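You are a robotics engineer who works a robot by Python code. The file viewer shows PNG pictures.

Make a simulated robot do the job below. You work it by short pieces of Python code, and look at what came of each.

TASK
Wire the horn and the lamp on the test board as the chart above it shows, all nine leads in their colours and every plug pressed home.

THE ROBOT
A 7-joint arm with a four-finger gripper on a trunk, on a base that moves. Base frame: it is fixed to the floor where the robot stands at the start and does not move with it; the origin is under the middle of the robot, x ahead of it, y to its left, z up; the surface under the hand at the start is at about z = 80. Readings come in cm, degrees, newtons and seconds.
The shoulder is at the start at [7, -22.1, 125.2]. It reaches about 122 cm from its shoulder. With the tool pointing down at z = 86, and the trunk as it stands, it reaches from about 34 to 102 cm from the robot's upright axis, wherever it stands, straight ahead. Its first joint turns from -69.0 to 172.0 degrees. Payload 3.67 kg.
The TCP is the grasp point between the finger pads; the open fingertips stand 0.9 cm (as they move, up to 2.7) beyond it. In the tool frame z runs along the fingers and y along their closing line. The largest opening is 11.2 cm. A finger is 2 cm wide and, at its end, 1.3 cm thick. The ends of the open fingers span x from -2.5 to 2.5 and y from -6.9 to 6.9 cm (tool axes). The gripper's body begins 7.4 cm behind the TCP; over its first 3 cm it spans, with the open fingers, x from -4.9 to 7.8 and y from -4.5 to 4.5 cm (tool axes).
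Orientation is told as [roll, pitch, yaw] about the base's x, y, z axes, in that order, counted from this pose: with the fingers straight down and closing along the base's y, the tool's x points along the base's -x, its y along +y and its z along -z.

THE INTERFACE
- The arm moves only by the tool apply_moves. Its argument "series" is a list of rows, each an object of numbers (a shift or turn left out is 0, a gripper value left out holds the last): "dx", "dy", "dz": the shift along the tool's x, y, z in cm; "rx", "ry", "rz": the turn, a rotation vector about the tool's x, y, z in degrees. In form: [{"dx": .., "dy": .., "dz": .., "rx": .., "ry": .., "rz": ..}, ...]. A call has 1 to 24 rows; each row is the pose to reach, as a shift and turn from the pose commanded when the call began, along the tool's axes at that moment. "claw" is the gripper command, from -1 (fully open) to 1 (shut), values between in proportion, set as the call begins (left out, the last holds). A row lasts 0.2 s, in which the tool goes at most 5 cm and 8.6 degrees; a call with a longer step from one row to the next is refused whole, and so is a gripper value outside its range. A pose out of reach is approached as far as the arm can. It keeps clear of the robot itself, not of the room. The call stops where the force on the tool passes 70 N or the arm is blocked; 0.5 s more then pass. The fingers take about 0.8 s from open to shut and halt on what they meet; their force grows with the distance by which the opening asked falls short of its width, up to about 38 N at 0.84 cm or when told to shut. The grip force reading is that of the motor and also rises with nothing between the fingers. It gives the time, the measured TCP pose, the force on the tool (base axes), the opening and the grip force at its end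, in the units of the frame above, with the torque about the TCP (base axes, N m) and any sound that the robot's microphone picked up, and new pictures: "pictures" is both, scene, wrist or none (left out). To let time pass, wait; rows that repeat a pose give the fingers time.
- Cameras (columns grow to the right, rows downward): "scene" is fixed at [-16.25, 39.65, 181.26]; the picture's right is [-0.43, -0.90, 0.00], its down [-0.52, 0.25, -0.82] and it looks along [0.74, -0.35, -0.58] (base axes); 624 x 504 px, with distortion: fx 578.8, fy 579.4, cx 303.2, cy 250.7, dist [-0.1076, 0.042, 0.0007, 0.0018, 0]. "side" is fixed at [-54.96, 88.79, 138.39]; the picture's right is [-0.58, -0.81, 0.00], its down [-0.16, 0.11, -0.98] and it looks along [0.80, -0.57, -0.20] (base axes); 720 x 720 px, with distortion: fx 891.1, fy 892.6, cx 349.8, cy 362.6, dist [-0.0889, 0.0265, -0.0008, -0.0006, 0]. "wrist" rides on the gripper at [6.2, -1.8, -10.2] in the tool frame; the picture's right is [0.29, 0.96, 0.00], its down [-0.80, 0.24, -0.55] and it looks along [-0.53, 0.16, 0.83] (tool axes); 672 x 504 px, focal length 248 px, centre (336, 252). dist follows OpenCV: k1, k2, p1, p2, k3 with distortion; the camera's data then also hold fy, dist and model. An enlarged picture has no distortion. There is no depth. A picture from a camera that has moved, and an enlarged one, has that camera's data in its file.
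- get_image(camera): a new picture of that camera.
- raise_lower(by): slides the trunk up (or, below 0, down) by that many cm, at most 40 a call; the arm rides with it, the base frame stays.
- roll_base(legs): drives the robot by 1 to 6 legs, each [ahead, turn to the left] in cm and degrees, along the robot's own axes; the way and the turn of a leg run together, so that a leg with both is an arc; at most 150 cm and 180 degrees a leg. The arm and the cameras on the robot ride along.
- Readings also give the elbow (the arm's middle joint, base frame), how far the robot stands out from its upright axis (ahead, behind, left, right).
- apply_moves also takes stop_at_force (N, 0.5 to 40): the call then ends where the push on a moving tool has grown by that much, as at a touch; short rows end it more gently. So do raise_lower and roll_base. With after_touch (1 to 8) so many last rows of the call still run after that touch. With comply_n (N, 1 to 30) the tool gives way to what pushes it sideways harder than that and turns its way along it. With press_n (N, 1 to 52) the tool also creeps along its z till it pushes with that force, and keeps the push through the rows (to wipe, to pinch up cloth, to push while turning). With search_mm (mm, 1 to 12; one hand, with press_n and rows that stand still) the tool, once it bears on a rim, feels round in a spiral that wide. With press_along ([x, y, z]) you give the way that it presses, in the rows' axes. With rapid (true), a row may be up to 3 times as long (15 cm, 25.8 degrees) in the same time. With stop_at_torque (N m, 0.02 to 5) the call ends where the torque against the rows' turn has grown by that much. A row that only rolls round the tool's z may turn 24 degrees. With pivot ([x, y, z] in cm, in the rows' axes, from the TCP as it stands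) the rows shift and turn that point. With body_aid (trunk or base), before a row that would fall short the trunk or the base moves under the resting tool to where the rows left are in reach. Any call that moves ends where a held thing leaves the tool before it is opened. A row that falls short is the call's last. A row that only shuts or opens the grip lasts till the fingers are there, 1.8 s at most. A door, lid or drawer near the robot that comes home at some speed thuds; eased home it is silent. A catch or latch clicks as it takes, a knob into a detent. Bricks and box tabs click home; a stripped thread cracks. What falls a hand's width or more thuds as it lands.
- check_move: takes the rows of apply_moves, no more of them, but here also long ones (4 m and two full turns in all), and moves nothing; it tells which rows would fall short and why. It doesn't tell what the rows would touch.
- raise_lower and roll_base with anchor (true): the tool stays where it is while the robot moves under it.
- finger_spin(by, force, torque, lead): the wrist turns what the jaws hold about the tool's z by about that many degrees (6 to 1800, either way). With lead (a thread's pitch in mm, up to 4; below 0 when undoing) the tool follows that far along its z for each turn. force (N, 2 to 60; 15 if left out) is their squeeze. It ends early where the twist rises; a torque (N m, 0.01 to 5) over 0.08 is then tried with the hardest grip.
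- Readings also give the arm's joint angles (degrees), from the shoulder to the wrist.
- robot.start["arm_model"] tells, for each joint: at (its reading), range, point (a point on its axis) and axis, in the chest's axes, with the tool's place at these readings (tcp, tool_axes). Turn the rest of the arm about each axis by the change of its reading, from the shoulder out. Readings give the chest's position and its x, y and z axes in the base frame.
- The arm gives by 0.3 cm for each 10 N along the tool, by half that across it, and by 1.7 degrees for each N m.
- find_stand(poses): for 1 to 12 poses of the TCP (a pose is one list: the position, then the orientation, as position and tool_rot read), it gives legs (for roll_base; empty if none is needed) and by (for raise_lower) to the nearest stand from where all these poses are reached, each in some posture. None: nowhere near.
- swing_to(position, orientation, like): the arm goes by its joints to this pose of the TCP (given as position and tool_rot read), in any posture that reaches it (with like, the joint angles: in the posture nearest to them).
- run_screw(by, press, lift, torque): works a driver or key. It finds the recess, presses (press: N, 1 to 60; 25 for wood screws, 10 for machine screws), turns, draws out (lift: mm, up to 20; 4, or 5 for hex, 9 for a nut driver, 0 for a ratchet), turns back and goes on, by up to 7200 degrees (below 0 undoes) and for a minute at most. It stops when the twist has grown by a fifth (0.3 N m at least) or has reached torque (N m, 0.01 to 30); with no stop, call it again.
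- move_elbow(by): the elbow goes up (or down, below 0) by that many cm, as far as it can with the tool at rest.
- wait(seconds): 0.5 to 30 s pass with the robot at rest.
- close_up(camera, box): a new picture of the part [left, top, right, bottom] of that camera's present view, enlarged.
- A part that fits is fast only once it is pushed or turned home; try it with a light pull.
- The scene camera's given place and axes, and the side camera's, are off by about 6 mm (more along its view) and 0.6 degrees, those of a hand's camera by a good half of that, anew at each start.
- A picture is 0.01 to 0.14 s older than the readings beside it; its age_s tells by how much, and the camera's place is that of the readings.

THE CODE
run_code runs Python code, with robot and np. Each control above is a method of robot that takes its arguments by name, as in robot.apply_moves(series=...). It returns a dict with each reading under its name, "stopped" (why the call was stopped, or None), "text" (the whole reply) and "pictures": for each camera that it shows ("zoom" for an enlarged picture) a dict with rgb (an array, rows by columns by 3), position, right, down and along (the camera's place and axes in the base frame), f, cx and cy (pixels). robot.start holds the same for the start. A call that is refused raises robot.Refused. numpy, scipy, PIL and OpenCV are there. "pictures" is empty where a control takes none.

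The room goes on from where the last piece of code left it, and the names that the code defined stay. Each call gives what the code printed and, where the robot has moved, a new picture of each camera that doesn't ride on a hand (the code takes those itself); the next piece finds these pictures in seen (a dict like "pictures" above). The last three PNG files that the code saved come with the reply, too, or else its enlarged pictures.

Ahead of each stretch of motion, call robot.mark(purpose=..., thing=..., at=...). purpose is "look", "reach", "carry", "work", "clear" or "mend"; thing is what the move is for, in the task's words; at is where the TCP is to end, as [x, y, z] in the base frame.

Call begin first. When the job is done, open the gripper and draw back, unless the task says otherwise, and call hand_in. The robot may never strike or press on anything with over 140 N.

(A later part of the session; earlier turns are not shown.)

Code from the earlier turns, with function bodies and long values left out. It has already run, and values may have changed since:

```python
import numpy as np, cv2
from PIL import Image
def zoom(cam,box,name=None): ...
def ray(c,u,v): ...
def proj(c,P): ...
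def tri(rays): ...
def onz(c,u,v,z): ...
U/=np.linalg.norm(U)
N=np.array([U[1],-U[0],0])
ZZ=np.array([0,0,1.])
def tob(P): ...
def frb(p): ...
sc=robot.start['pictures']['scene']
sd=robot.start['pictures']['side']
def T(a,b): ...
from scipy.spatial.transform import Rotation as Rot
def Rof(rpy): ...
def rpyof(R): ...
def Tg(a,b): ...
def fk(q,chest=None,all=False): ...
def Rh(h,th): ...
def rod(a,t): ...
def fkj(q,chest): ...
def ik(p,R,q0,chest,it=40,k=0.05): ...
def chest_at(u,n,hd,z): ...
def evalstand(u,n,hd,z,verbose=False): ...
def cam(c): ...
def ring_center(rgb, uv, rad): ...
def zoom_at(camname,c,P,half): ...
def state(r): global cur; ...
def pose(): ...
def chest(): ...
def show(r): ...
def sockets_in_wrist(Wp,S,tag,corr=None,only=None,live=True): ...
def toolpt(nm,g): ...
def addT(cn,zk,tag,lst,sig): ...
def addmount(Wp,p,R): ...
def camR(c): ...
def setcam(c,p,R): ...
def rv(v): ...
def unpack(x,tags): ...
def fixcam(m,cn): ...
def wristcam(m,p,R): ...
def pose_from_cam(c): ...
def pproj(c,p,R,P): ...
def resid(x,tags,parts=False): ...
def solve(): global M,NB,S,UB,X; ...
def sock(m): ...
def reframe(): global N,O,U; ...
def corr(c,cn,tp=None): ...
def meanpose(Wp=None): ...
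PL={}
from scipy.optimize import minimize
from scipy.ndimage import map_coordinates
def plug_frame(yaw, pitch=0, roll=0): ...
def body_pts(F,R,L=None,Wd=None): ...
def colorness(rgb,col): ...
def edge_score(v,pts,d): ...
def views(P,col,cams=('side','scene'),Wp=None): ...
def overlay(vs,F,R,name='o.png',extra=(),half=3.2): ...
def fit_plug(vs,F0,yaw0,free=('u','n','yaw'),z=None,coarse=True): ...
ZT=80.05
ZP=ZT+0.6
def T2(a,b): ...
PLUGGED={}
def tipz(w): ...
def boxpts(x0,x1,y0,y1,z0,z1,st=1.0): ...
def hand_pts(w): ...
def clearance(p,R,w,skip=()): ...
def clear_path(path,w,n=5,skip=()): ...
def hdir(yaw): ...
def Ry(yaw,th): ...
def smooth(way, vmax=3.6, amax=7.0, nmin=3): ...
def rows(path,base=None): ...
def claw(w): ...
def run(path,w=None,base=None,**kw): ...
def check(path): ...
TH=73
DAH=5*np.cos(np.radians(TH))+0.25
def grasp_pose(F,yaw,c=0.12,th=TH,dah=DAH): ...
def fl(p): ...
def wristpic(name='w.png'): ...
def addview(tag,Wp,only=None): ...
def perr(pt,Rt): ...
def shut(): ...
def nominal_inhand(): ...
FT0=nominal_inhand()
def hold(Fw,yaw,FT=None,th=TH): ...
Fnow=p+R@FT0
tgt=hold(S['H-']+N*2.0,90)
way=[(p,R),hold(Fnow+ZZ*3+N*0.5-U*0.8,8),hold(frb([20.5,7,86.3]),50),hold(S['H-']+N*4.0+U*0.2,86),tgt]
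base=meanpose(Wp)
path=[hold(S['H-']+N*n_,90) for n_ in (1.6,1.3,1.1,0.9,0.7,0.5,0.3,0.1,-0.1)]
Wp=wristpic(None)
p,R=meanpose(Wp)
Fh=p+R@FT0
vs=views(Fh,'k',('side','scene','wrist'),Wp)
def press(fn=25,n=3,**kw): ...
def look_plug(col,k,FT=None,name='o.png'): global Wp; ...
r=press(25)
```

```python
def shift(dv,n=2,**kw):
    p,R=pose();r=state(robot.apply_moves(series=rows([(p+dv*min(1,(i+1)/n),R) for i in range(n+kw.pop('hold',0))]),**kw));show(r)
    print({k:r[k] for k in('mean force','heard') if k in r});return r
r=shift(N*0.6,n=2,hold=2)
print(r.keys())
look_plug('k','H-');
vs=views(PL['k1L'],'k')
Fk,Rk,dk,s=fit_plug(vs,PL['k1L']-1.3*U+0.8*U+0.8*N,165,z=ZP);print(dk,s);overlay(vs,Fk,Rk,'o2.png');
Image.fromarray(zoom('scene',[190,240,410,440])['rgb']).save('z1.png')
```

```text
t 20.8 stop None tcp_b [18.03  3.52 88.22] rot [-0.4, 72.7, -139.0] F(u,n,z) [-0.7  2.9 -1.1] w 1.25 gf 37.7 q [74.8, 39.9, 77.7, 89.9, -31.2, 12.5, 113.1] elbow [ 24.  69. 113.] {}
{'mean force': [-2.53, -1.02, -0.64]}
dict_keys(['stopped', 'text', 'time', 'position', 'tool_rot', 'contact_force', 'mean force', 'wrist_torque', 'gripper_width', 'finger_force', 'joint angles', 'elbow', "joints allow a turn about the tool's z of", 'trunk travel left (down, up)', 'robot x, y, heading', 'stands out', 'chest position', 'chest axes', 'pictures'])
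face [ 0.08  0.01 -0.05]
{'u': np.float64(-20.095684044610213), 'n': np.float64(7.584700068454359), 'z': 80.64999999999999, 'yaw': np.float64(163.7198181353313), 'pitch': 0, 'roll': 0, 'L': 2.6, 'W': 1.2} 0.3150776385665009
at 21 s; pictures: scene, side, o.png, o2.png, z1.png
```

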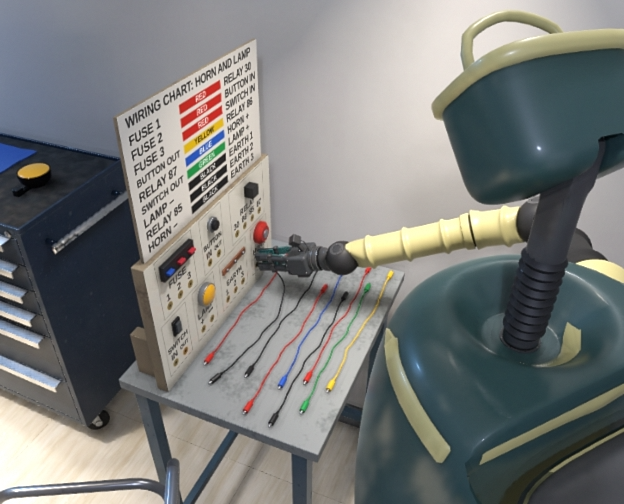

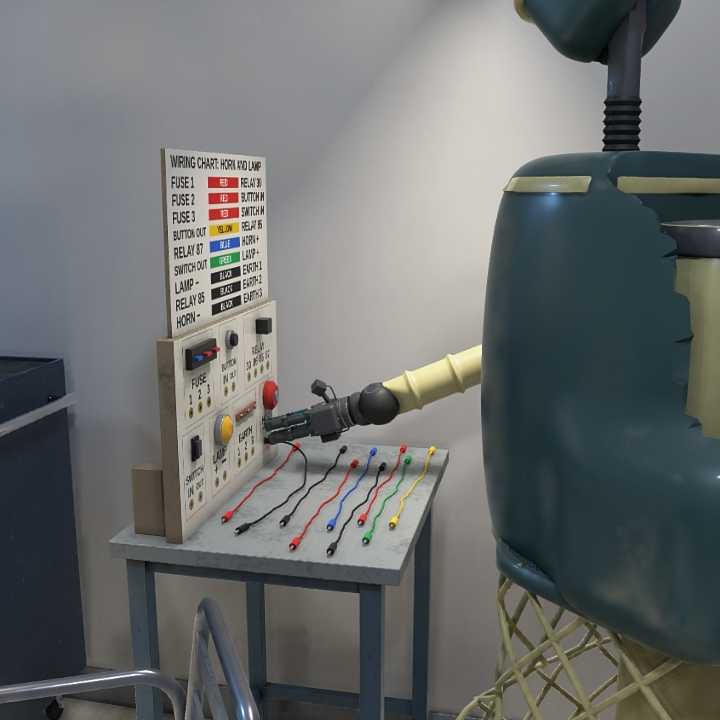

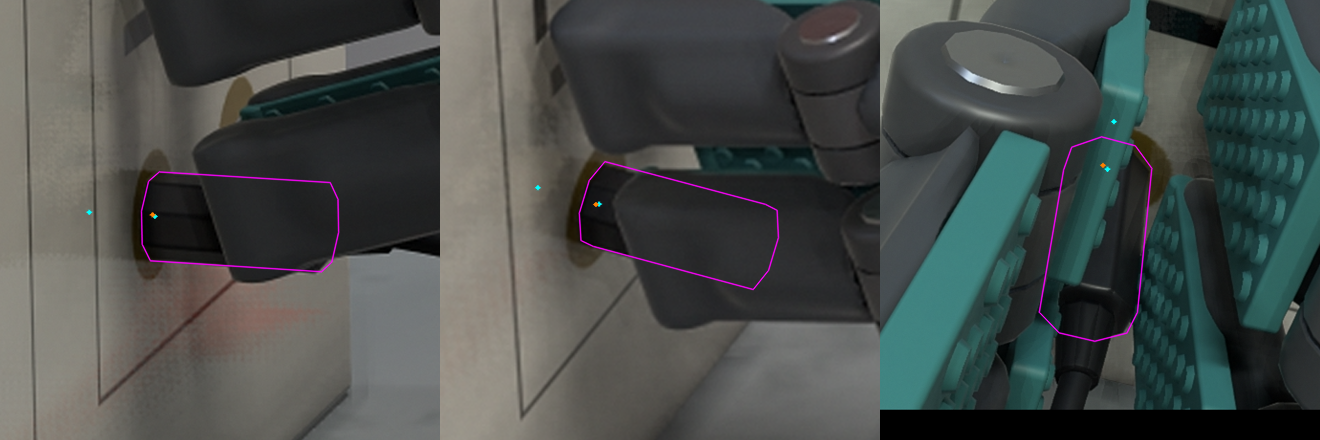

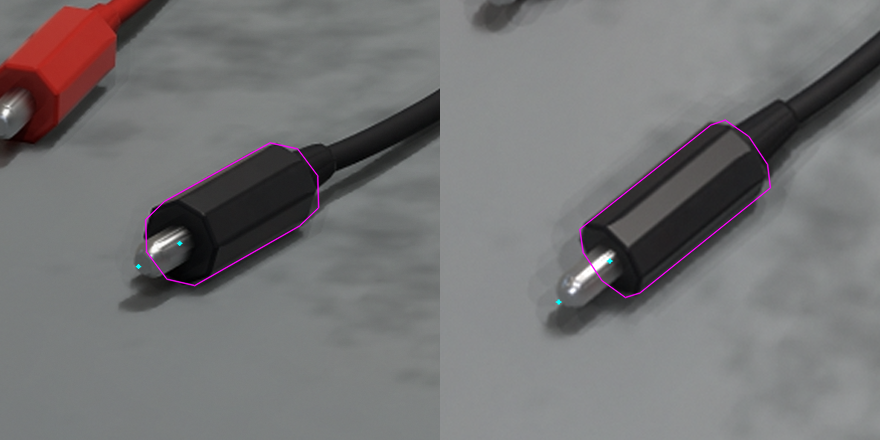

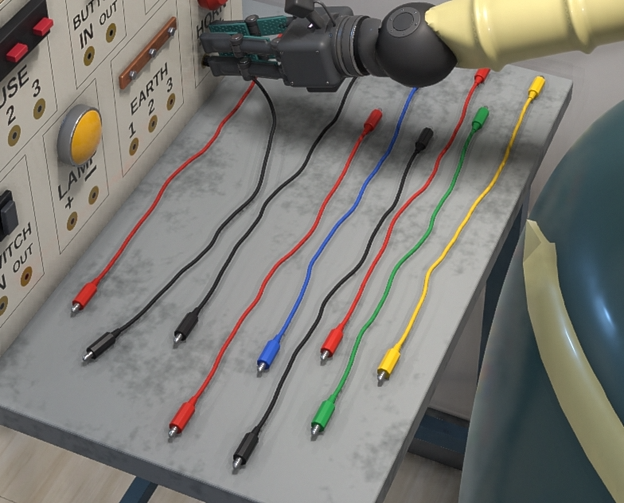

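```python
r=shift(N*0.3,n=1,hold=2)
print('pull',np.dot(r['mean force'],N))
def fit_table(vs,F0,yaw0,coarse=True):
    F,R,d,s=fit_plug(vs,F0,yaw0,z=ZP,coarse=coarse)
    best=None
    for r0 in(-15,0,15):
        res=fit_plug2(vs,F,d['yaw'],r0)
        if best is None or res[3]>best[3]: best=res
    return best
def fit_plug2(vs,F0,yaw0,roll0,free=('u','n','yaw','roll'),pitch0=0):
    b=tob(F0);x=dict(u=b[0],n=b[1],dz=0,yaw=yaw0,pitch=pitch0,roll=roll0);sc_=dict(u=.1,n=.1,dz=.08,yaw=3,pitch=3,roll=7)
    def mk(y):
        d=dict(x)
        for k,v in zip(free,y): d[k]=x[k]+v*sc_[k]
        rr=(d['roll']+22.5)%45-22.5;d['z']=ZT+0.6/np.cos(np.radians(22.5))*np.cos(np.radians(22.5-abs(rr)))+d['dz'];return d
    def geo(d): return frb([d['u'],d['n'],d['z']]),plug_frame(d['yaw'],d['pitch'],d['roll'])
    y=np.zeros(len(free))
    for dd in (0.1,0.05):
        f=lambda y:-sum(edge_score(v,body_pts(*geo(mk(y))),dd) for v in vs)
        s=minimize(f,y,method='Nelder-Mead',options=dict(initial_simplex=np.r_[[y],y+np.eye(len(y))*(dd/0.1)],xatol=0.03,fatol=1e-4,maxfev=400));y=s.x
    d=mk(y);return geo(d)+({k:round(float(v),2) for k,v in d.items()},-s.fun/len(vs))
Fk,Rk,dk,s=fit_table(vs,Fk,164,coarse=False);print(dk,s);overlay(vs,Fk,Rk,'o2.png');
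```

```text
t 21.5 stop None tcp_b [18.03  3.55 88.21] rot [-0.4, 73.0, -138.9] F(u,n,z) [-0.5 -4.6 -3.1] w 1.25 gf 38.7 q [74.3, 40.0, 78.3, 89.9, -31.8, 12.5, 113.1] elbow [ 24.  69. 113.] {}
{'mean force': [2.8, 3.94, -2.3]}
pull -4.703858816008029
{'u': -20.15, 'n': 7.61, 'dz': 0.0, 'yaw': 164.01, 'pitch': 0.0, 'roll': -11.45, 'z': 80.69} 0.32484994689732316
at 22 s; pictures: scene, side, o2.png
```

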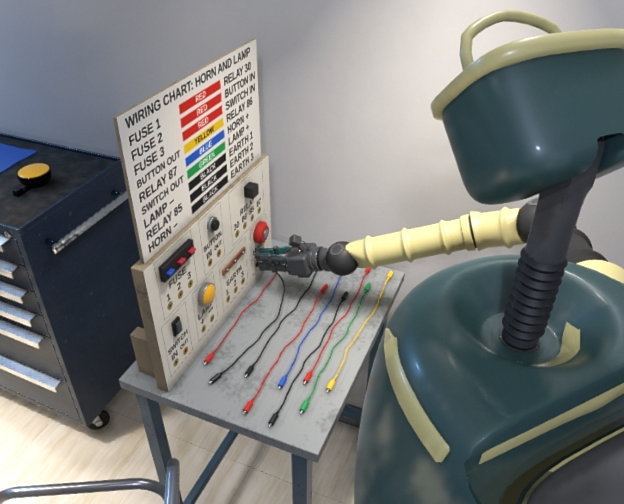

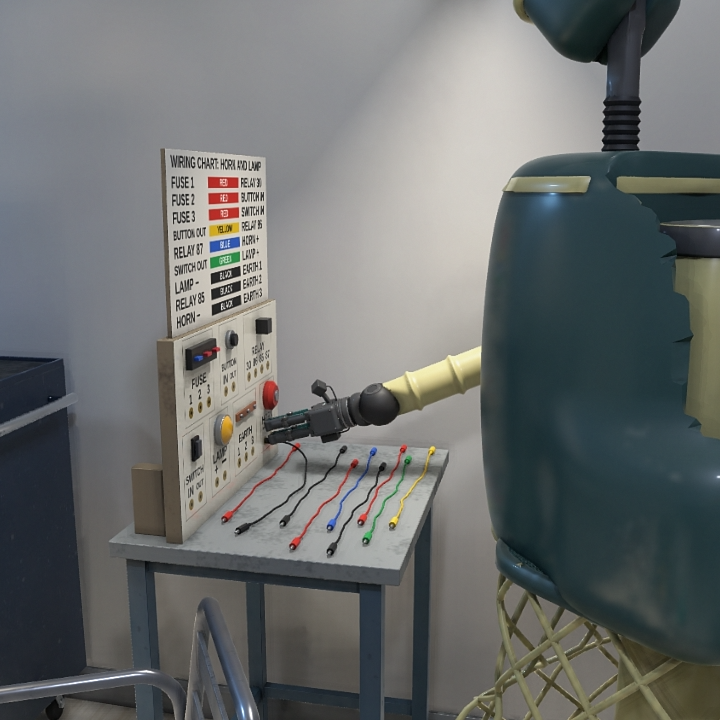

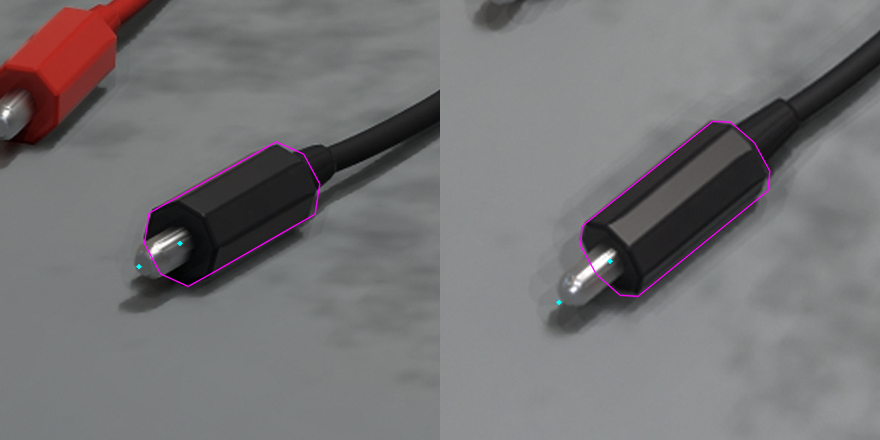

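```python
def edge_score(v,pts,d):
    uv=proj(v,pts).astype(np.float32);idx=cv2.convexHull(uv,returnPoints=False)[:,0];h=uv[idx].astype(float);c=h.mean(0);sc_=0
    low=pts[idx,2]<pts[:,2].mean()-0.35
    Ps=[];Ns=[];Ws=[]
    for i in range(len(h)):
        j=(i+1)%len(h);a,b=h[i],h[j];l=np.linalg.norm(b-a)
        if l<1e-3: continue
        nn=np.array([b[1]-a[1],a[0]-b[0]])/l
        if nn@(a-c)<0: nn=-nn
        wt=0.15 if (v.get('col')=='k' and (low[i] or low[j])) else 1
        t=(np.arange(10)+.5)/10;Ps.append(a+np.outer(t,b-a));Ns.append(np.tile(nn,(10,1)));Ws.append(np.full(10,wt*l/10))
    P=np.concatenate(Ps);Nn=np.concatenate(Ns);Ww=np.concatenate(Ws);dd=d*v['ppc']
    for f in(0.5,1.0):
        i_=map_coordinates(v['c'],(P-Nn*dd*f).T[::-1],order=1,mode='nearest');o_=map_coordinates(v['c'],(P+Nn*dd*f).T[::-1],order=1,mode='nearest')
        sc_+=((i_-o_)*Ww).sum()/Ww.sum()
    return sc_/2
_views=views
def views(P,col,cams=('side','scene'),Wp=None):
    vs=_views(P,col,cams,Wp)
    for v in vs: v['col']=col
    return vs
for v in vs: v['col']='k'
Fk,Rk,dk,s=fit_table(vs,Fk,164,coarse=False);print(dk,s);overlay(vs,Fk,Rk,'o2.png');
def release(k,w=2.6):
    robot.mark(purpose='clear',thing='plug in '+k,at=fl(pose()[0]+N*3+ZZ*2.5))
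    p,R=pose();r=state(robot.apply_moves(series=rows([(p-N*0.15,R)]*2),claw=claw(w)));show(r);PLUGGED[k]=1
release('H-')
p,R=pose()
pg,Rg=grasp_pose(Fk,dk['yaw'])
way=[(p,R),(p+N*3+ZZ*2.5,R),(frb([6,14,94]),Ry(115,TH)),(pg+ZZ*5+N*0.8+U*2.5,Ry(dk['yaw']-5,TH)),(pg+ZZ*1.6,Rg)]
path=smooth(way);print(len(path),clear_path(path[2:],2.6),clear_path([(pg,Rg)],2.6));check(path)
robot.mark(purpose='reach',thing='black lead, second plug',at=fl(pg))
r=run(path)
Wp=wristpic();perr(pg+ZZ*1.6,Rg)
vs=views(Fk,'k',('side','scene','wrist'),Wp);overlay(vs,Fk,Rk);
```

```text
{'u': -20.15, 'n': 7.61, 'dz': 0.0, 'yaw': 163.96, 'pitch': 0.0, 'roll': -11.49, 'z': 80.69} 0.4835389827377971
t 22.3 stop None tcp_b [18.1  3.4 88.2] rot [-0.5, 72.9, -139.1] F(u,n,z) [ 0.4  0.1 -0.1] w 2.55 gf 0.1 q [74.3, 40.0, 78.3, 89.9, -31.7, 12.5, 113.1] elbow [ 24.  69. 113.] {}
15 [('finger/table', (1.71, 12)), ('finger/horn', (2.57, 0)), ('knuckle/table', (2.84, 12)), ('box/table', (2.94, 12)), ('finger/plugH-', (4.0, 0))] [('finger/table', (0.11, 0)), ('knuckle/table', (1.24, 0)), ('box/table', (1.34, 0)), ('body/table', (2.82, 0)), ('neck/table', (4.16, 0))]
every row is in reach
t 25.8 stop None tcp_b [-17.12   8.38  84.77] rot [1.2, 72.8, -63.5] F(u,n,z) [-0.1  0.2  0.8] w 2.55 gf 0.0 q [63.3, 25.3, 90.3, 85.5, -35.6, -50.5, 87.2] elbow [ 17.  58. 103.] {}
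err(u,n,z) [0.33 0.16 0.12] rot [0.03 0.13 0.35]
at 26 s; pictures: scene, side, o2.png, w.png, o.png
```

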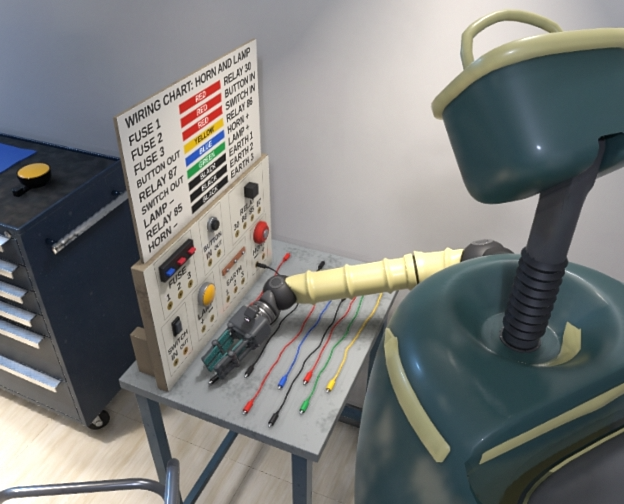

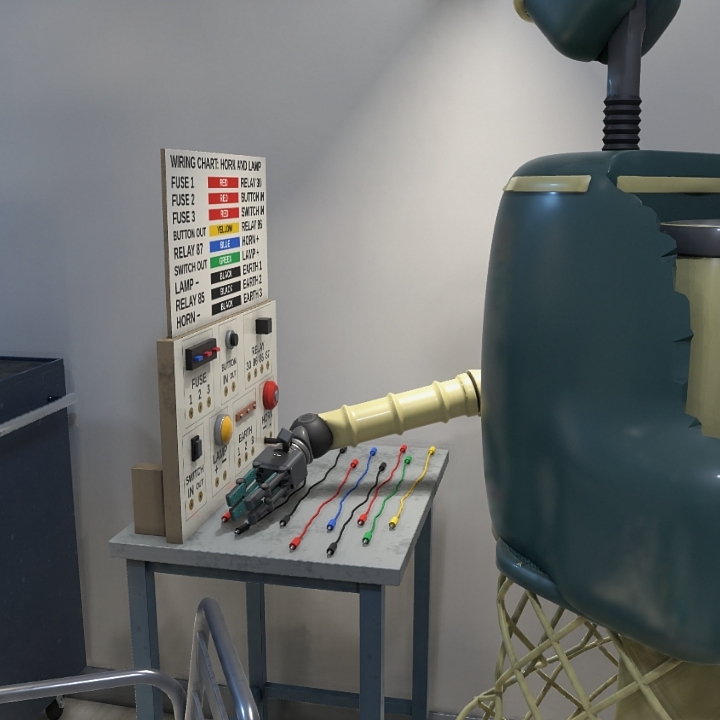

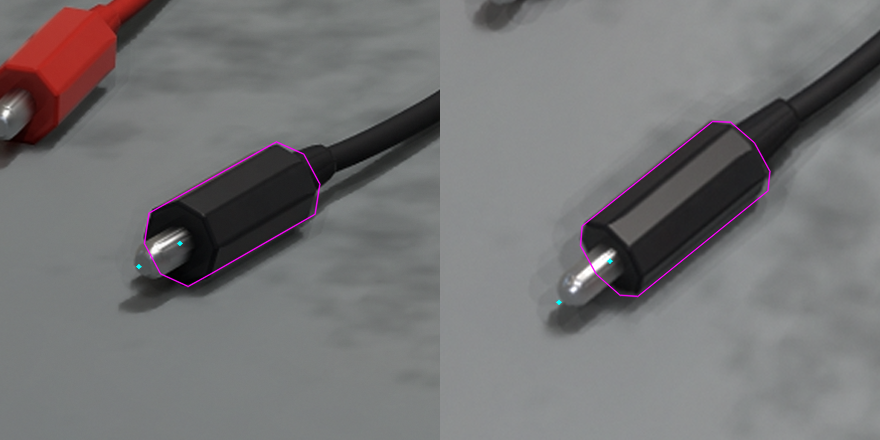

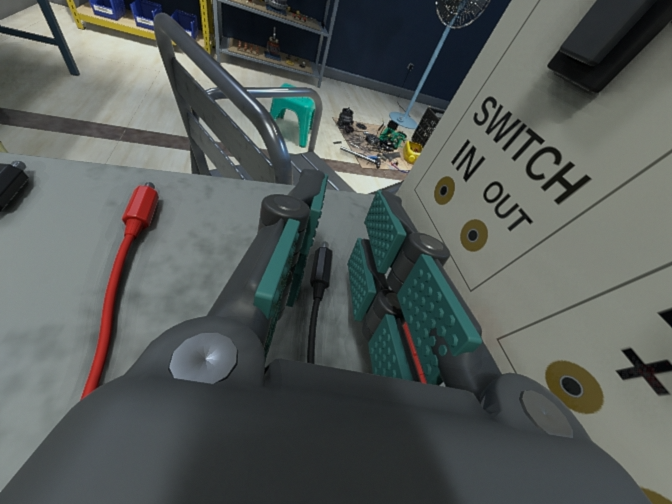

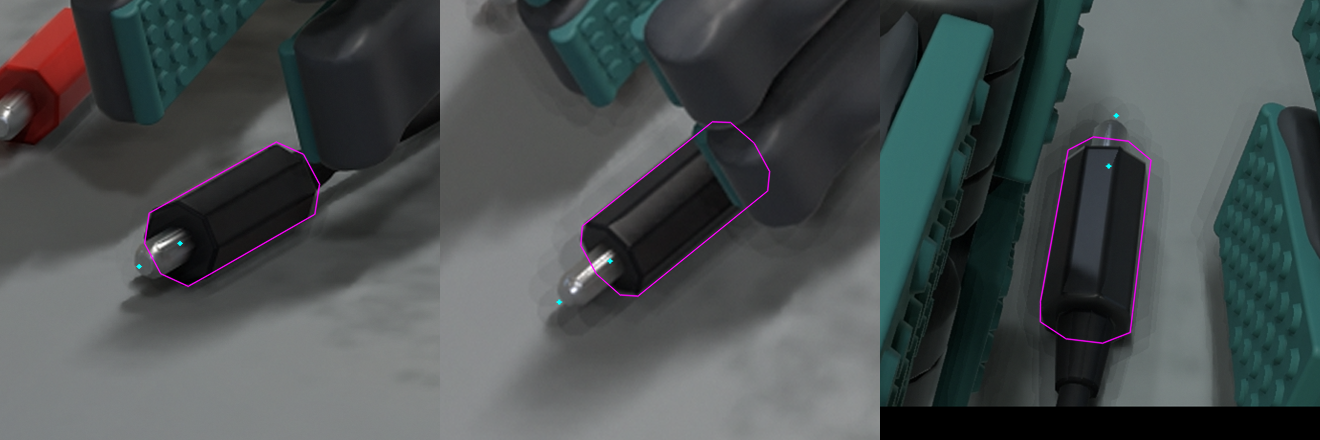

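```python
addview('C',Wp,only=['SI','SO','L+'])
r=solve();reframe();SD=corr(cam(sd),'side');SC=corr(cam(sc),'scene')
vw=views(Fk,'k',('wrist',),Wp)
F2,R2,d2,s=fit_plug2(vw,Fk,dk['yaw'],0);print(d2,s)
F3,R3,d3,s=fit_plug2(vw+[corr(v,v['name']) for v in vs[:1]],Fk,dk['yaw'],0);print(d3,s)
overlay(vw+vs[:2],F2,R2);
```

```text
n 3
rms 0.68 max 4.4
side [ 0.25  0.42  0.2  -0.01  0.1   0.16] +- [0.17 0.19 0.08 0.02 0.06 0.04]
scene [ 0.04  0.26 -0.22 -0.27 -0.3  -0.21] +- [0.12 0.13 0.11 0.03 0.05 0.05]
wrist [-0.17 -0.17  0.43  0.18  0.11 -0.  ] +- [0.02 0.02 0.03 0.06 0.06 0.06]
b [  0.77  -0.14  85.48 101.18   0.  ] +- [0.04 0.07 0.04 0.03 1.  ]
{'a': np.float64(1.9), 'b': np.float64(4.04), 'z1': np.float64(-8.73), 'z2': np.float64(-12.93), 'hx': np.float64(2.6), 'hy': np.float64(2.85), 'hz': np.float64(-7.78), 'kx': np.float64(2.63), 'ky': np.float64(6.9), 'kz': np.float64(-4.06), 'po': np.float64(2.5), 'pi': np.float64(0.52), 'py': np.float64(5.69), 'pz': np.float64(0.88), 'pt': np.float64(-3.68)}
{'F1': np.float64(-23.98), 'F2': np.float64(-19.97), 'F3': np.float64(-15.98), 'BI': np.float64(-7.48), 'BO': np.float64(-3.49), 'R30': np.float64(5.51), 'R86': np.float64(9.51), 'R85': np.float64(13.51), 'R87': np.float64(17.51), 'SI': np.float64(-25.48), 'SO': np.float64(-21.48), 'L+': np.float64(-13.47), 'L-': np.float64(-9.49), 'E1': np.float64(-1.48), 'E2': np.float64(2.52), 'E3': np.float64(6.52), 'H-': np.float64(14.52), 'H+': np.float64(18.53)} 0.04
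{'0': array([ 0.02, -0.01,  0.04, -0.01, -0.13,  0.02]), 'A': array([-0.04,  0.03,  0.01,  0.02,  0.  ,  0.02]), 'B': array([-0.07,  0.06, -0.13,  0.1 ,  0.08, -0.09]), 'C': array([-0.03, -0.  ,  0.07, -0.06,  0.16,  0.03])}
{'u': -20.04, 'n': 7.68, 'dz': 0.0, 'yaw': 165.04, 'pitch': 0.0, 'roll': -12.27, 'z': 80.69} 0.4087443198071468
{'u': -20.28, 'n': 7.67, 'dz': 0.0, 'yaw': 165.47, 'pitch': 0.0, 'roll': -10.49, 'z': 80.69} 0.3011427637416511
at 26 s; pictures: o.png
```

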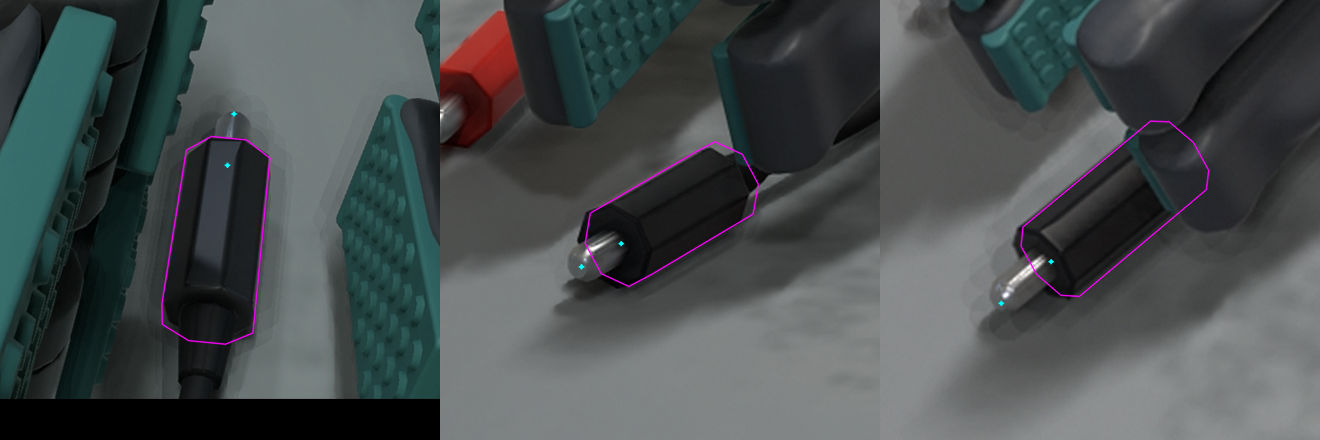

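```python
ZT=80.0;ZP=80.6
def down_and_grip(F,yaw,c=0.15):
    pg,Rg=grasp_pose(F,yaw,c=c);base=meanpose(Wp)
    path=[(base[0]+(pg-base[0])*np.array([a,a,b]),Rg) for a,b in((.7,.35),(1,.75),(1,1))]
    r=run(path,base=base);r=shut()
    p,R=pose();Ft=R.T@(F-p);Ft[1]=0;print('in hand',Ft.round(2),'nominal',FT0.round(2));return Ft
FT=down_and_grip((F2+Fk)/2,165)
def carry(way,k,thing,FT=None,stand=2.0,vmax=3.2,go=True):
    global tgt
    tgt=hold(S[k]+N*stand,90,FT)
    path=smooth([pose()]+[hold(frb(b) if len(b)==3 else b,y,FT) for b,y in way]+[hold(S[k]+N*(stand+2.2)+ZZ*0.3,90,FT),tgt],vmax=vmax)
    print(len(path),clear_path(path[2:],1.2))
    if go:
        robot.mark(purpose='carry',thing=thing,at=fl(hold(S[k],90,FT)[0]));return run(path)
    return path
if 1.0<cur['gripper_width']<1.5:
    b=tob(Fk)
    carry([([b[0]+.5,b[1]+.3,84],162),([-9,9,93],135),([4,9,93],105)],'E3','black lead to EARTH 3',FT)
    vs=look_plug('k','E3',FT)
```

```text
t 27.0 stop None tcp_b [-16.46   8.62  83.17] rot [-0.4, 72.9, -64.4] F(u,n,z) [-1.   0.5 -0.3] w 2.55 gf 0.0 q [62.6, 24.9, 89.9, 83.5, -34.9, -52.4, 85.5] elbow [ 17.  59. 103.] {}
t 27.6 stop None tcp_b [-16.42   8.62  83.13] rot [-0.5, 72.9, -64.4] F(u,n,z) [ 1.2 -0.4 -1.2] w 1.28 gf 37.5 q [62.5, 24.9, 89.9, 83.4, -34.9, -52.4, 85.4] elbow [ 17.  59. 103.] {}
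in hand [-1.22  0.    4.35] nominal [-1.54  0.    4.13]
16 [('finger/board', (2.59, 13)), ('finger/bar', (4.47, 13)), ('finger/table', (4.77, 13)), ('finger/horn', (5.22, 12)), ('finger/lamp', (5.36, 2))]
t 31.4 stop None tcp_b [10.2   5.58 87.89] rot [-0.6, 72.9, -139.1] F(u,n,z) [ 0.  -0.9 -0.1] w 1.28 gf 37.8 q [80.3, 38.6, 67.5, 99.4, -30.8, 24.3, 116.7] elbow [ 25.  67. 117.] {}
face [ 0.13  1.8  -0.03]
at 31 s; pictures: scene, side, o.png
```

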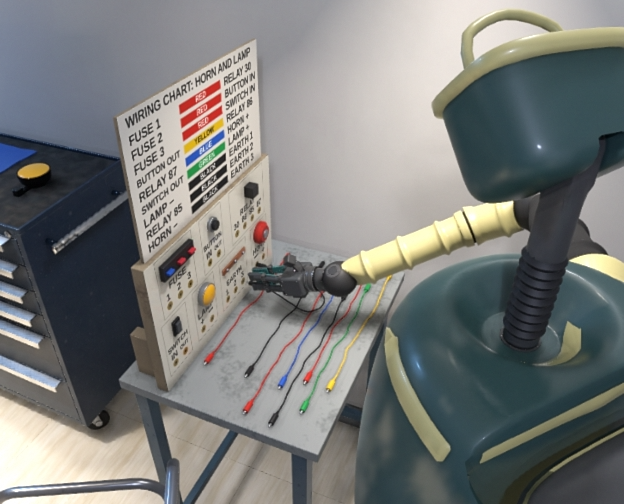

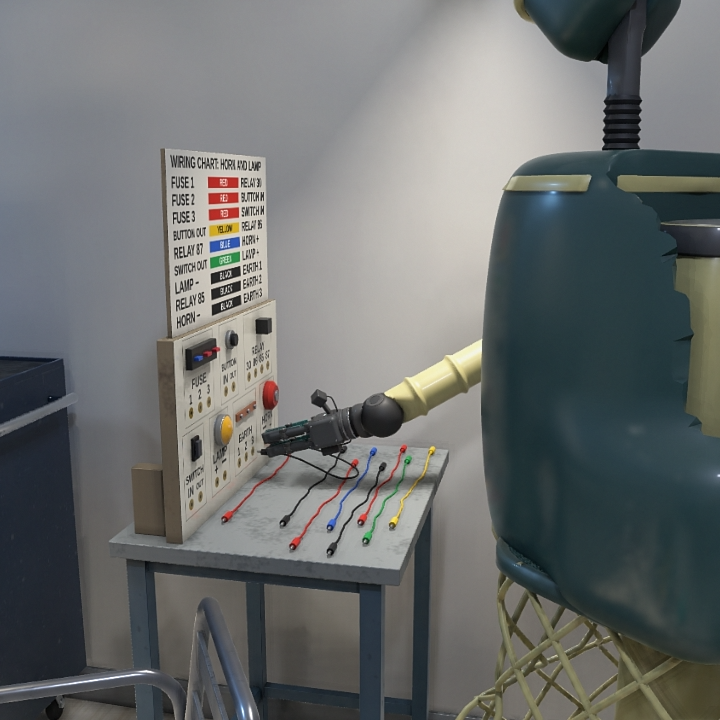

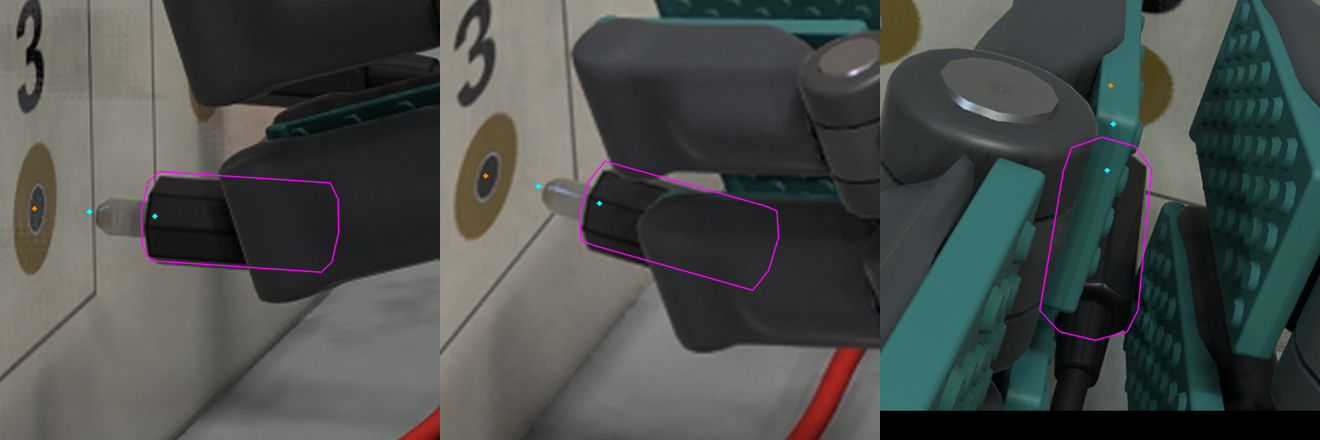

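```python
import time
def face(k,FT): p,R=pose();return tob(p+R@FT)-tob(S[k])
def insert(k,FT,adj=(0,0),gain=0.8,fn=25):
    # adj: where the pin really is, (u,z), relative to the prediction
    robot.mark(purpose='work',thing='plug into '+k,at=fl(hold(S[k],90,FT)[0]))
    p,R=meanpose(Wp);e=tob(p+R@FT)-tob(S[k]);lat=-(U*(e[0]+adj[0])+ZZ*(e[2]+adj[1]))*gain
    ns=[n_ for n_ in(1.9,1.55,1.25,1.0,0.75,0.5,0.4) if n_<e[1]-0.15]
    path=[(p+lat*min(1,(i+1)/1.5)+N*(n_-e[1]),R) for i,n_ in enumerate(ns)]
    r=run(path,base=(p,R),stop_at_force=6);f=face(k,FT);print('face',f.round(2))
    if f[1]>0.8: print('NOT IN');return False
    r=press(fn);f=face(k,FT);print('face',f.round(2));snap='snap' in r['text']
    if not snap:
        r=press(fn+5);f=face(k,FT);print('face',f.round(2));snap='snap' in r['text']
    if not snap: print('NO SNAP');return False
    fnow=np.dot(r['contact_force'],N)
    r=shift(N*(fnow+3.5)/22.5,n=2,hold=2);pull=np.dot(r['mean force'],N);print('pull',round(pull,1),'face',face(k,FT).round(2))
    return pull<-1.5
ok=insert('E3',FT,adj=(0,-0.05));print(ok)
vs=look_plug('k','E3',FT)
Image.fromarray(zoom('scene',[190,240,410,440])['rgb']).save('z1.png')
```

```text
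t 33.0 stop None tcp_b [ 9.95  4.57 88.12] rot [-0.5, 72.8, -139.2] F(u,n,z) [0.6 3.3 0.8] w 1.28 gf 37.7 q [80.6, 37.4, 67.5, 98.2, -30.0, 24.1, 116.6] elbow [ 24.  66. 117.] {}
face [-0.05  0.77  0.19]
t 33.9 stop None tcp_b [ 9.96  3.68 88.01] rot [-0.8, 72.5, -139.0] F(u,n,z) [-1.5 10.4  0.6] w 1.28 gf 37.2 q [80.9, 36.5, 67.3, 97.2, -29.3, 23.6, 116.6] elbow [ 24.  65. 117.] {}
['mean force: [-6.36, -5.45, 0.68]', 'heard: snap']
face [-0.08 -0.1   0.06]
t 34.8 stop None tcp_b [ 9.95  3.71 87.98] rot [-0.5, 72.8, -139.0] F(u,n,z) [ 0.4 -2.4 -0.6] w 1.28 gf 37.3 q [80.3, 36.8, 67.9, 97.4, -30.1, 23.8, 116.7] elbow [ 24.  65. 116.] {}
{'mean force': [2.01, 0.38, -0.86]}
pull -1.8 face [-0.06 -0.09  0.05]
True
face [-0.05 -0.04  0.16]
at 35 s; pictures: scene, side, o.png, z1.png
```

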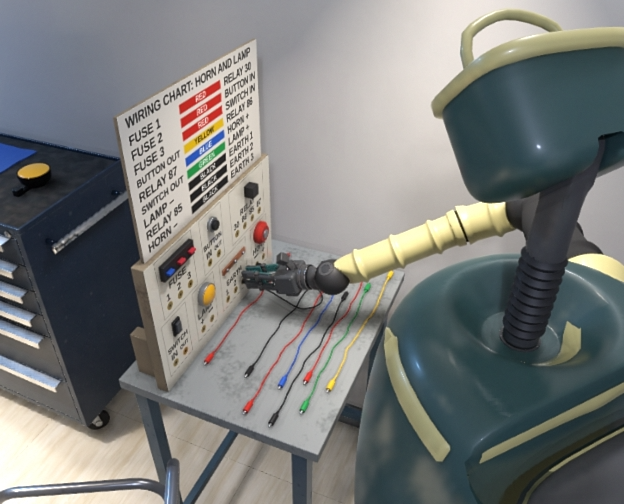

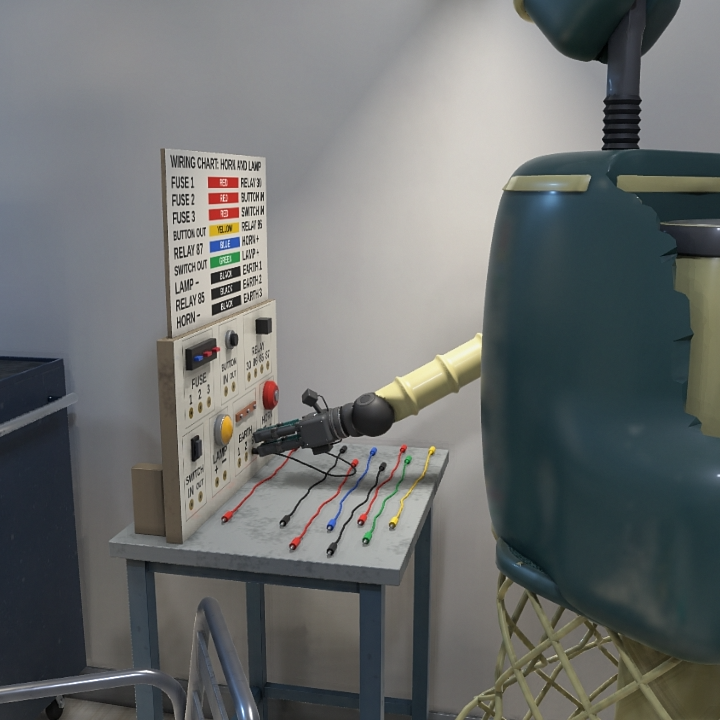

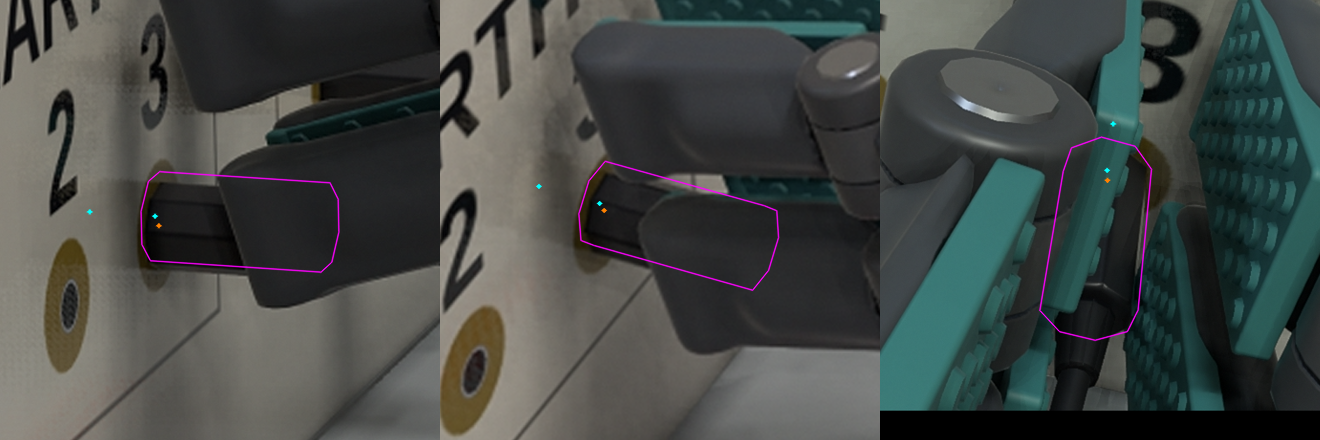

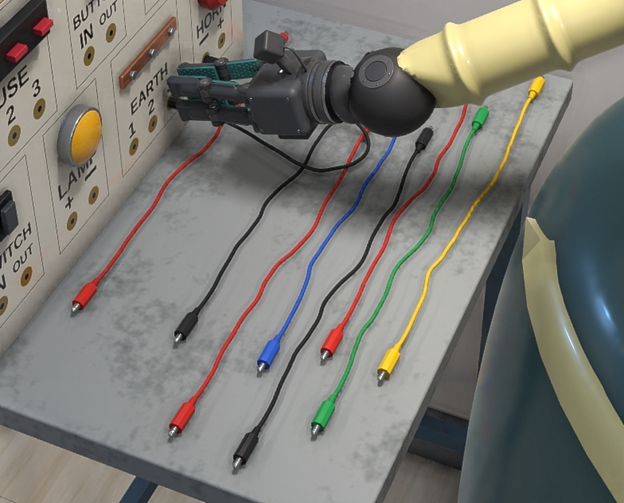

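```python
PLUGGED['E3']=1
vs=views(PL['r1L'],'r');Fr,Rr,dr,s=fit_table(vs,PL['r1L']-1.3*U,180);print(dr,s)
for yw in(173,171,169,167):
    Fv=Fr-hdir(180)*0.5+hdir(yw)*0.5
    pg,Rg=grasp_pose(Fv,yw,c=0.15);print(yw,clear_path([(pg,Rg)],3.0,n=8))
```

```text
{'u': -15.44, 'n': 3.34, 'dz': 0.0, 'yaw': 180.14, 'pitch': 0.0, 'roll': 44.09, 'z': 80.6} 0.575498538395542
173 [('ball/plugE3', (0.07, 0)), ('finger/table', (0.14, 0)), ('knuckle/board', (0.17, 0)), ('body/board', (0.33, 0)), ('finger/board', (0.53, 0)), ('knuckle/table', (1.27, 0)), ('box/table', (1.37, 0)), ('ball/board', (1.6, 0))]
171 [('finger/table', (0.14, 0)), ('knuckle/board', (0.32, 0)), ('finger/board', (0.53, 0)), ('ball/plugE3', (0.64, 0)), ('body/board', (0.67, 0)), ('knuckle/table', (1.27, 0)), ('box/table', (1.37, 0)), ('ball/board', (2.44, 0))]
169 [('finger/table', (0.14, 0)), ('knuckle/board', (0.46, 0)), ('finger/board', (0.54, 0)), ('body/board', (1.02, 0)), ('ball/plugE3', (1.07, 0)), ('knuckle/table', (1.27, 0)), ('box/table', (1.37, 0)), ('body/table', (2.85, 0))]
167 [('finger/table', (0.14, 0)), ('finger/board', (0.55, 0)), ('knuckle/board', (0.62, 0)), ('knuckle/table', (1.27, 0)), ('box/table', (1.37, 0)), ('body/board', (1.38, 0)), ('ball/plugE3', (1.69, 0)), ('body/table', (2.85, 0))]
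at 35 s; pictures: 177_zoom.png, 178_zoom.png
```

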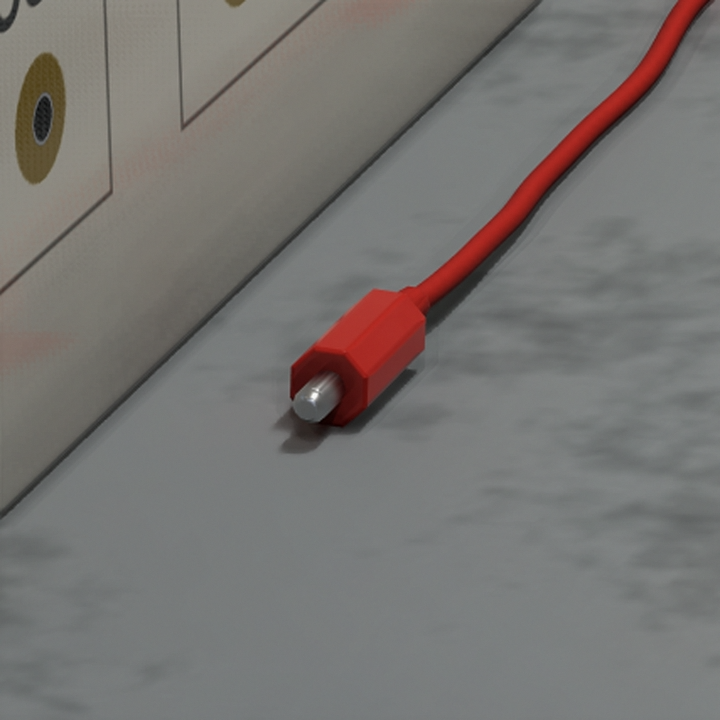

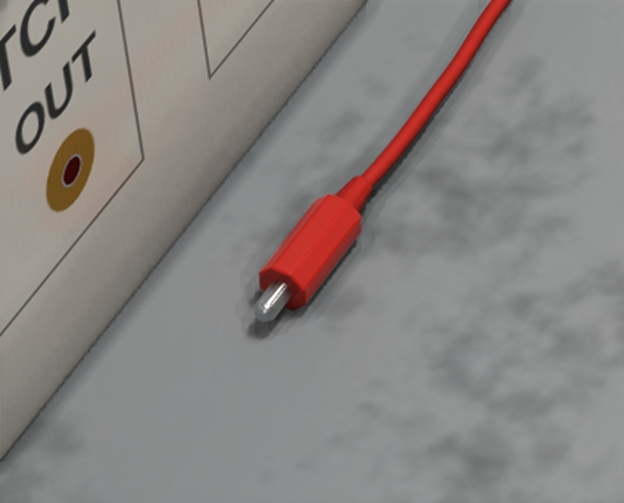

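```python
CMD=None
def run(path,w=None,base=None,**kw):
    global CMD
    b=base or CMD or pose()
    if w is not None: kw['claw']=claw(w)
    nch=int(np.ceil(len(path)/24));sz=int(np.ceil(len(path)/nch))
    for i in range(0,len(path),sz):
        r=state(robot.apply_moves(series=rows(path[i:i+sz],b),**kw));b=path[min(i+sz,len(path))-1]
        if r['stopped']: break
    CMD=None if r['stopped'] else b
    p,R=pose();show(r);print('   meas-cmd',(tob(p)-tob(b[0])).round(2),np.degrees(Rot.from_matrix(b[1].T@R).as_rotvec()).round(1));return r
def release(k,w=2.6):
    global CMD,Wp
    robot.mark(purpose='clear',thing='plug in '+k,at=fl(pose()[0]+N*3+ZZ*2.5))
    p,R=pose();r=state(robot.apply_moves(series=rows([(p-N*0.12,R)]*2),claw=claw(w)));show(r);PLUGGED[k]=1
    Wp=wristpic(None);CMD=meanpose(Wp)
def settle(path,n=1):
    # an easy last approach
    a,b=path[-2],path[-1];return path[:-1]+[(b[0]+(a[0]-b[0])*0.35,b[1])]+[b]
release('E3',2.8)
yw=169.5;Fv=Fr-hdir(180)*0.5+hdir(yw)*0.5+N*0.12
pg,Rg=grasp_pose(Fv,yw,c=0.15);p,R=CMD
way=[(p,R),(p+N*3+ZZ*2.5,R),(frb([0,12,93]),Ry(120,TH)),(pg+ZZ*5+N*2.5+U*2,Ry(yw-8,TH)),(pg+ZZ*1.6+N*0.4,Rg)]
path=settle(smooth(way));print(len(path),clear_path(path[2:],2.8))
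robot.mark(purpose='reach',thing='red lead',at=fl(pg))
r=run(path)
Wp=wristpic()
vw=views(Fr,'r',('wrist',),Wp);F2,R2,d2,s=fit_plug2(vw,Fr,180,0);print(d2,s)
overlay(vw,F2,R2);
Image.fromarray(zoom('scene',[190,240,410,440])['rgb']).save('z1.png')
```

```text
t 35.3 stop None tcp_b [10.    3.76 88.05] rot [-0.5, 72.9, -139.2] F(u,n,z) [ 0.   0.7 -0.7] w 2.84 gf 0.0 q [80.2, 36.8, 68.0, 97.3, -30.2, 23.8, 116.8] elbow [ 24.  65. 116.] {}
17 [('knuckle/board', (1.05, 14)), ('finger/board', (1.15, 14)), ('body/board', (1.46, 14)), ('knuckle/lamp', (1.58, 11)), ('body/lamp', (1.69, 12))]
t 39.2 stop None tcp_b [-12.16   4.33  84.97] rot [-0.2, 73.1, -59.5] F(u,n,z) [ 0.4 -0.7 -0.6] w 2.84 gf 0.0 q [62.4, 19.9, 96.3, 71.5, -37.3, -66.2, 85.0] elbow [ 14.  55. 102.] {}
   meas-cmd [-0.17 -0.08  0.06] [-0.1  0.1  0.1]
{'u': -15.46, 'n': 3.3, 'dz': 0.0, 'yaw': 179.64, 'pitch': 0.0, 'roll': -9.07, 'z': 80.63} 0.6626663193763838
at 39 s; pictures: scene, side, w.png, o.png, z1.png
```

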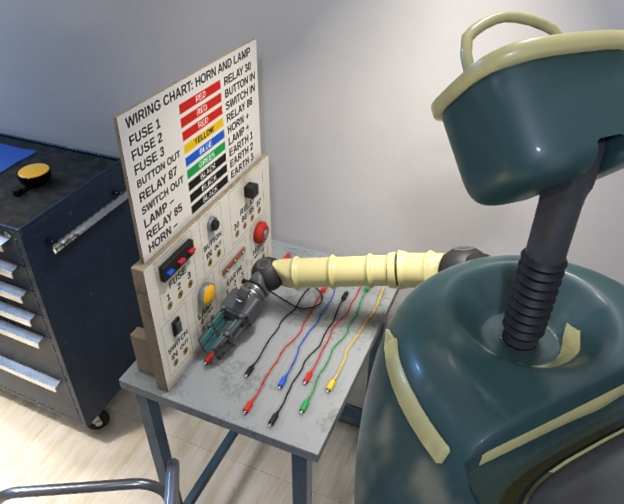

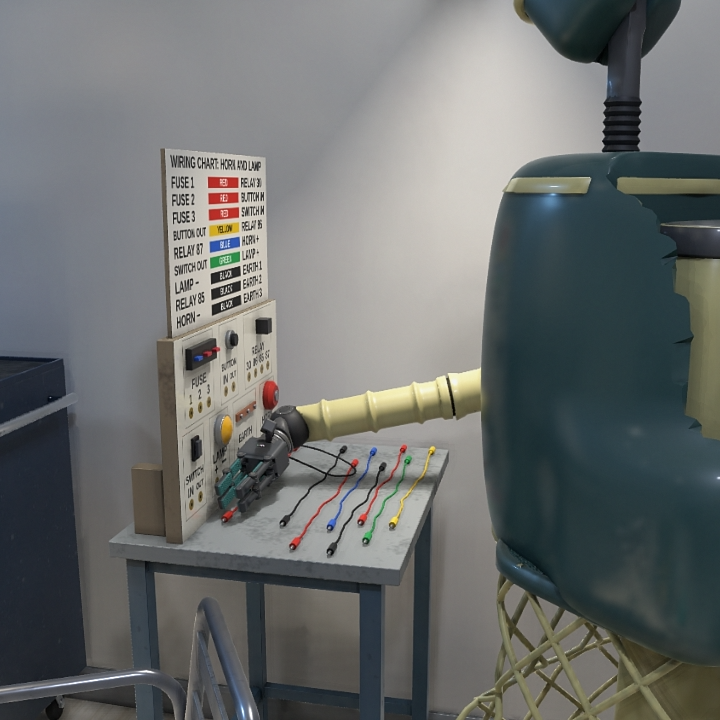

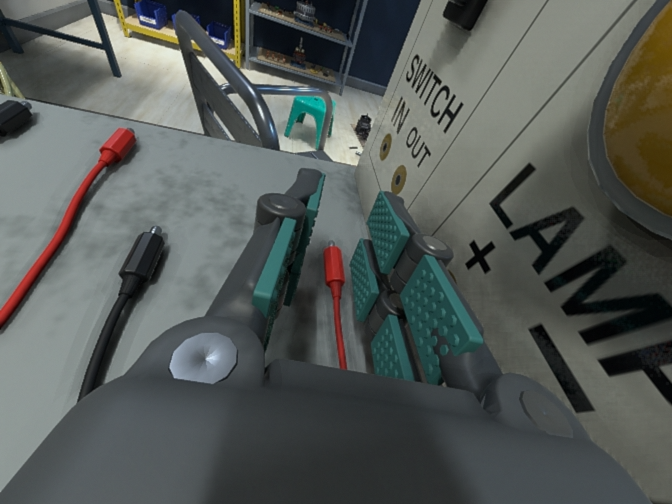

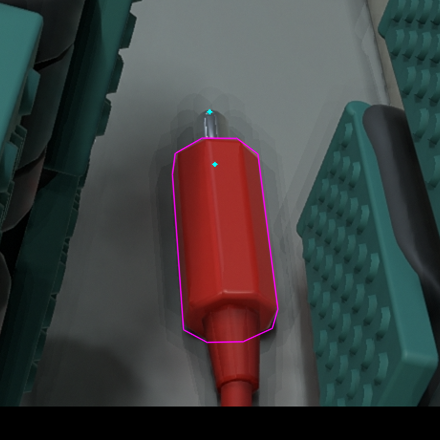

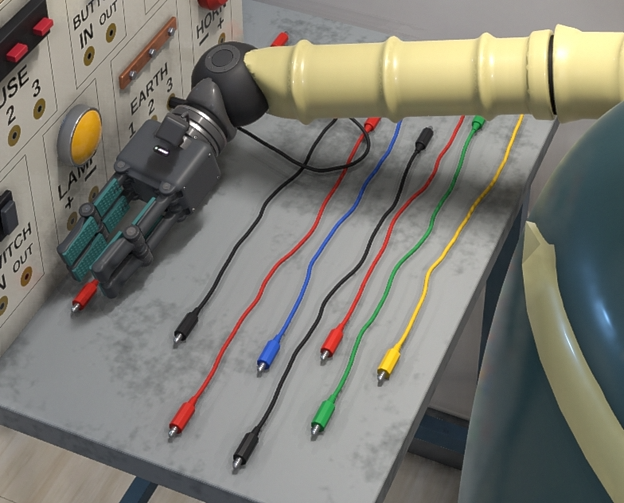

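```python
def down_and_grip(F,yaw,c=0.15,th=TH,dah=DAH):
    global CMD
    pg,Rg=grasp_pose(F,yaw,c=c,th=th,dah=dah);base=CMD
    path=[(base[0]+(pg-base[0])*np.array([a,a,b]),Rg) for a,b in((.7,.35),(1,.75),(1,1))]
    r=run(path);r=shut()
    p,R=pose();Ft=R.T@(F-p);Ft[1]=0;print('in hand',Ft.round(2),'nominal',FT0.round(2));return Ft
FT=down_and_grip(Fv,yw)
Wp=wristpic(None);p,R=meanpose(Wp)
vs=views(p+R@FT,'r',('side','scene','wrist'),Wp);overlay(vs,p+R@FT,plug_frame(yw));
```

```text
t 40.7 stop None tcp_b [-11.96   4.1   83.17] rot [-0.2, 73.1, -59.5] F(u,n,z) [ 0.5 -0.7  0. ] w 2.84 gf 0.0 q [61.9, 19.0, 95.7, 69.4, -37.0, -66.6, 83.3] elbow [ 14.  54. 102.] {}
   meas-cmd [ 0.03  0.09 -0.14] [-0.1  0.1  0.1]
t 41.5 stop None tcp_b [-11.93   4.11  83.16] rot [-0.1, 73.3, -59.4] F(u,n,z) [ 0.1 -0.1  0. ] w 1.28 gf 37.4 q [61.9, 19.0, 95.7, 69.3, -36.9, -66.6, 83.3] elbow [ 14.  54. 102.] {}
in hand [-1.42  0.    4.16] nominal [-1.54  0.    4.13]
at 42 s; pictures: scene, side, o.png
```

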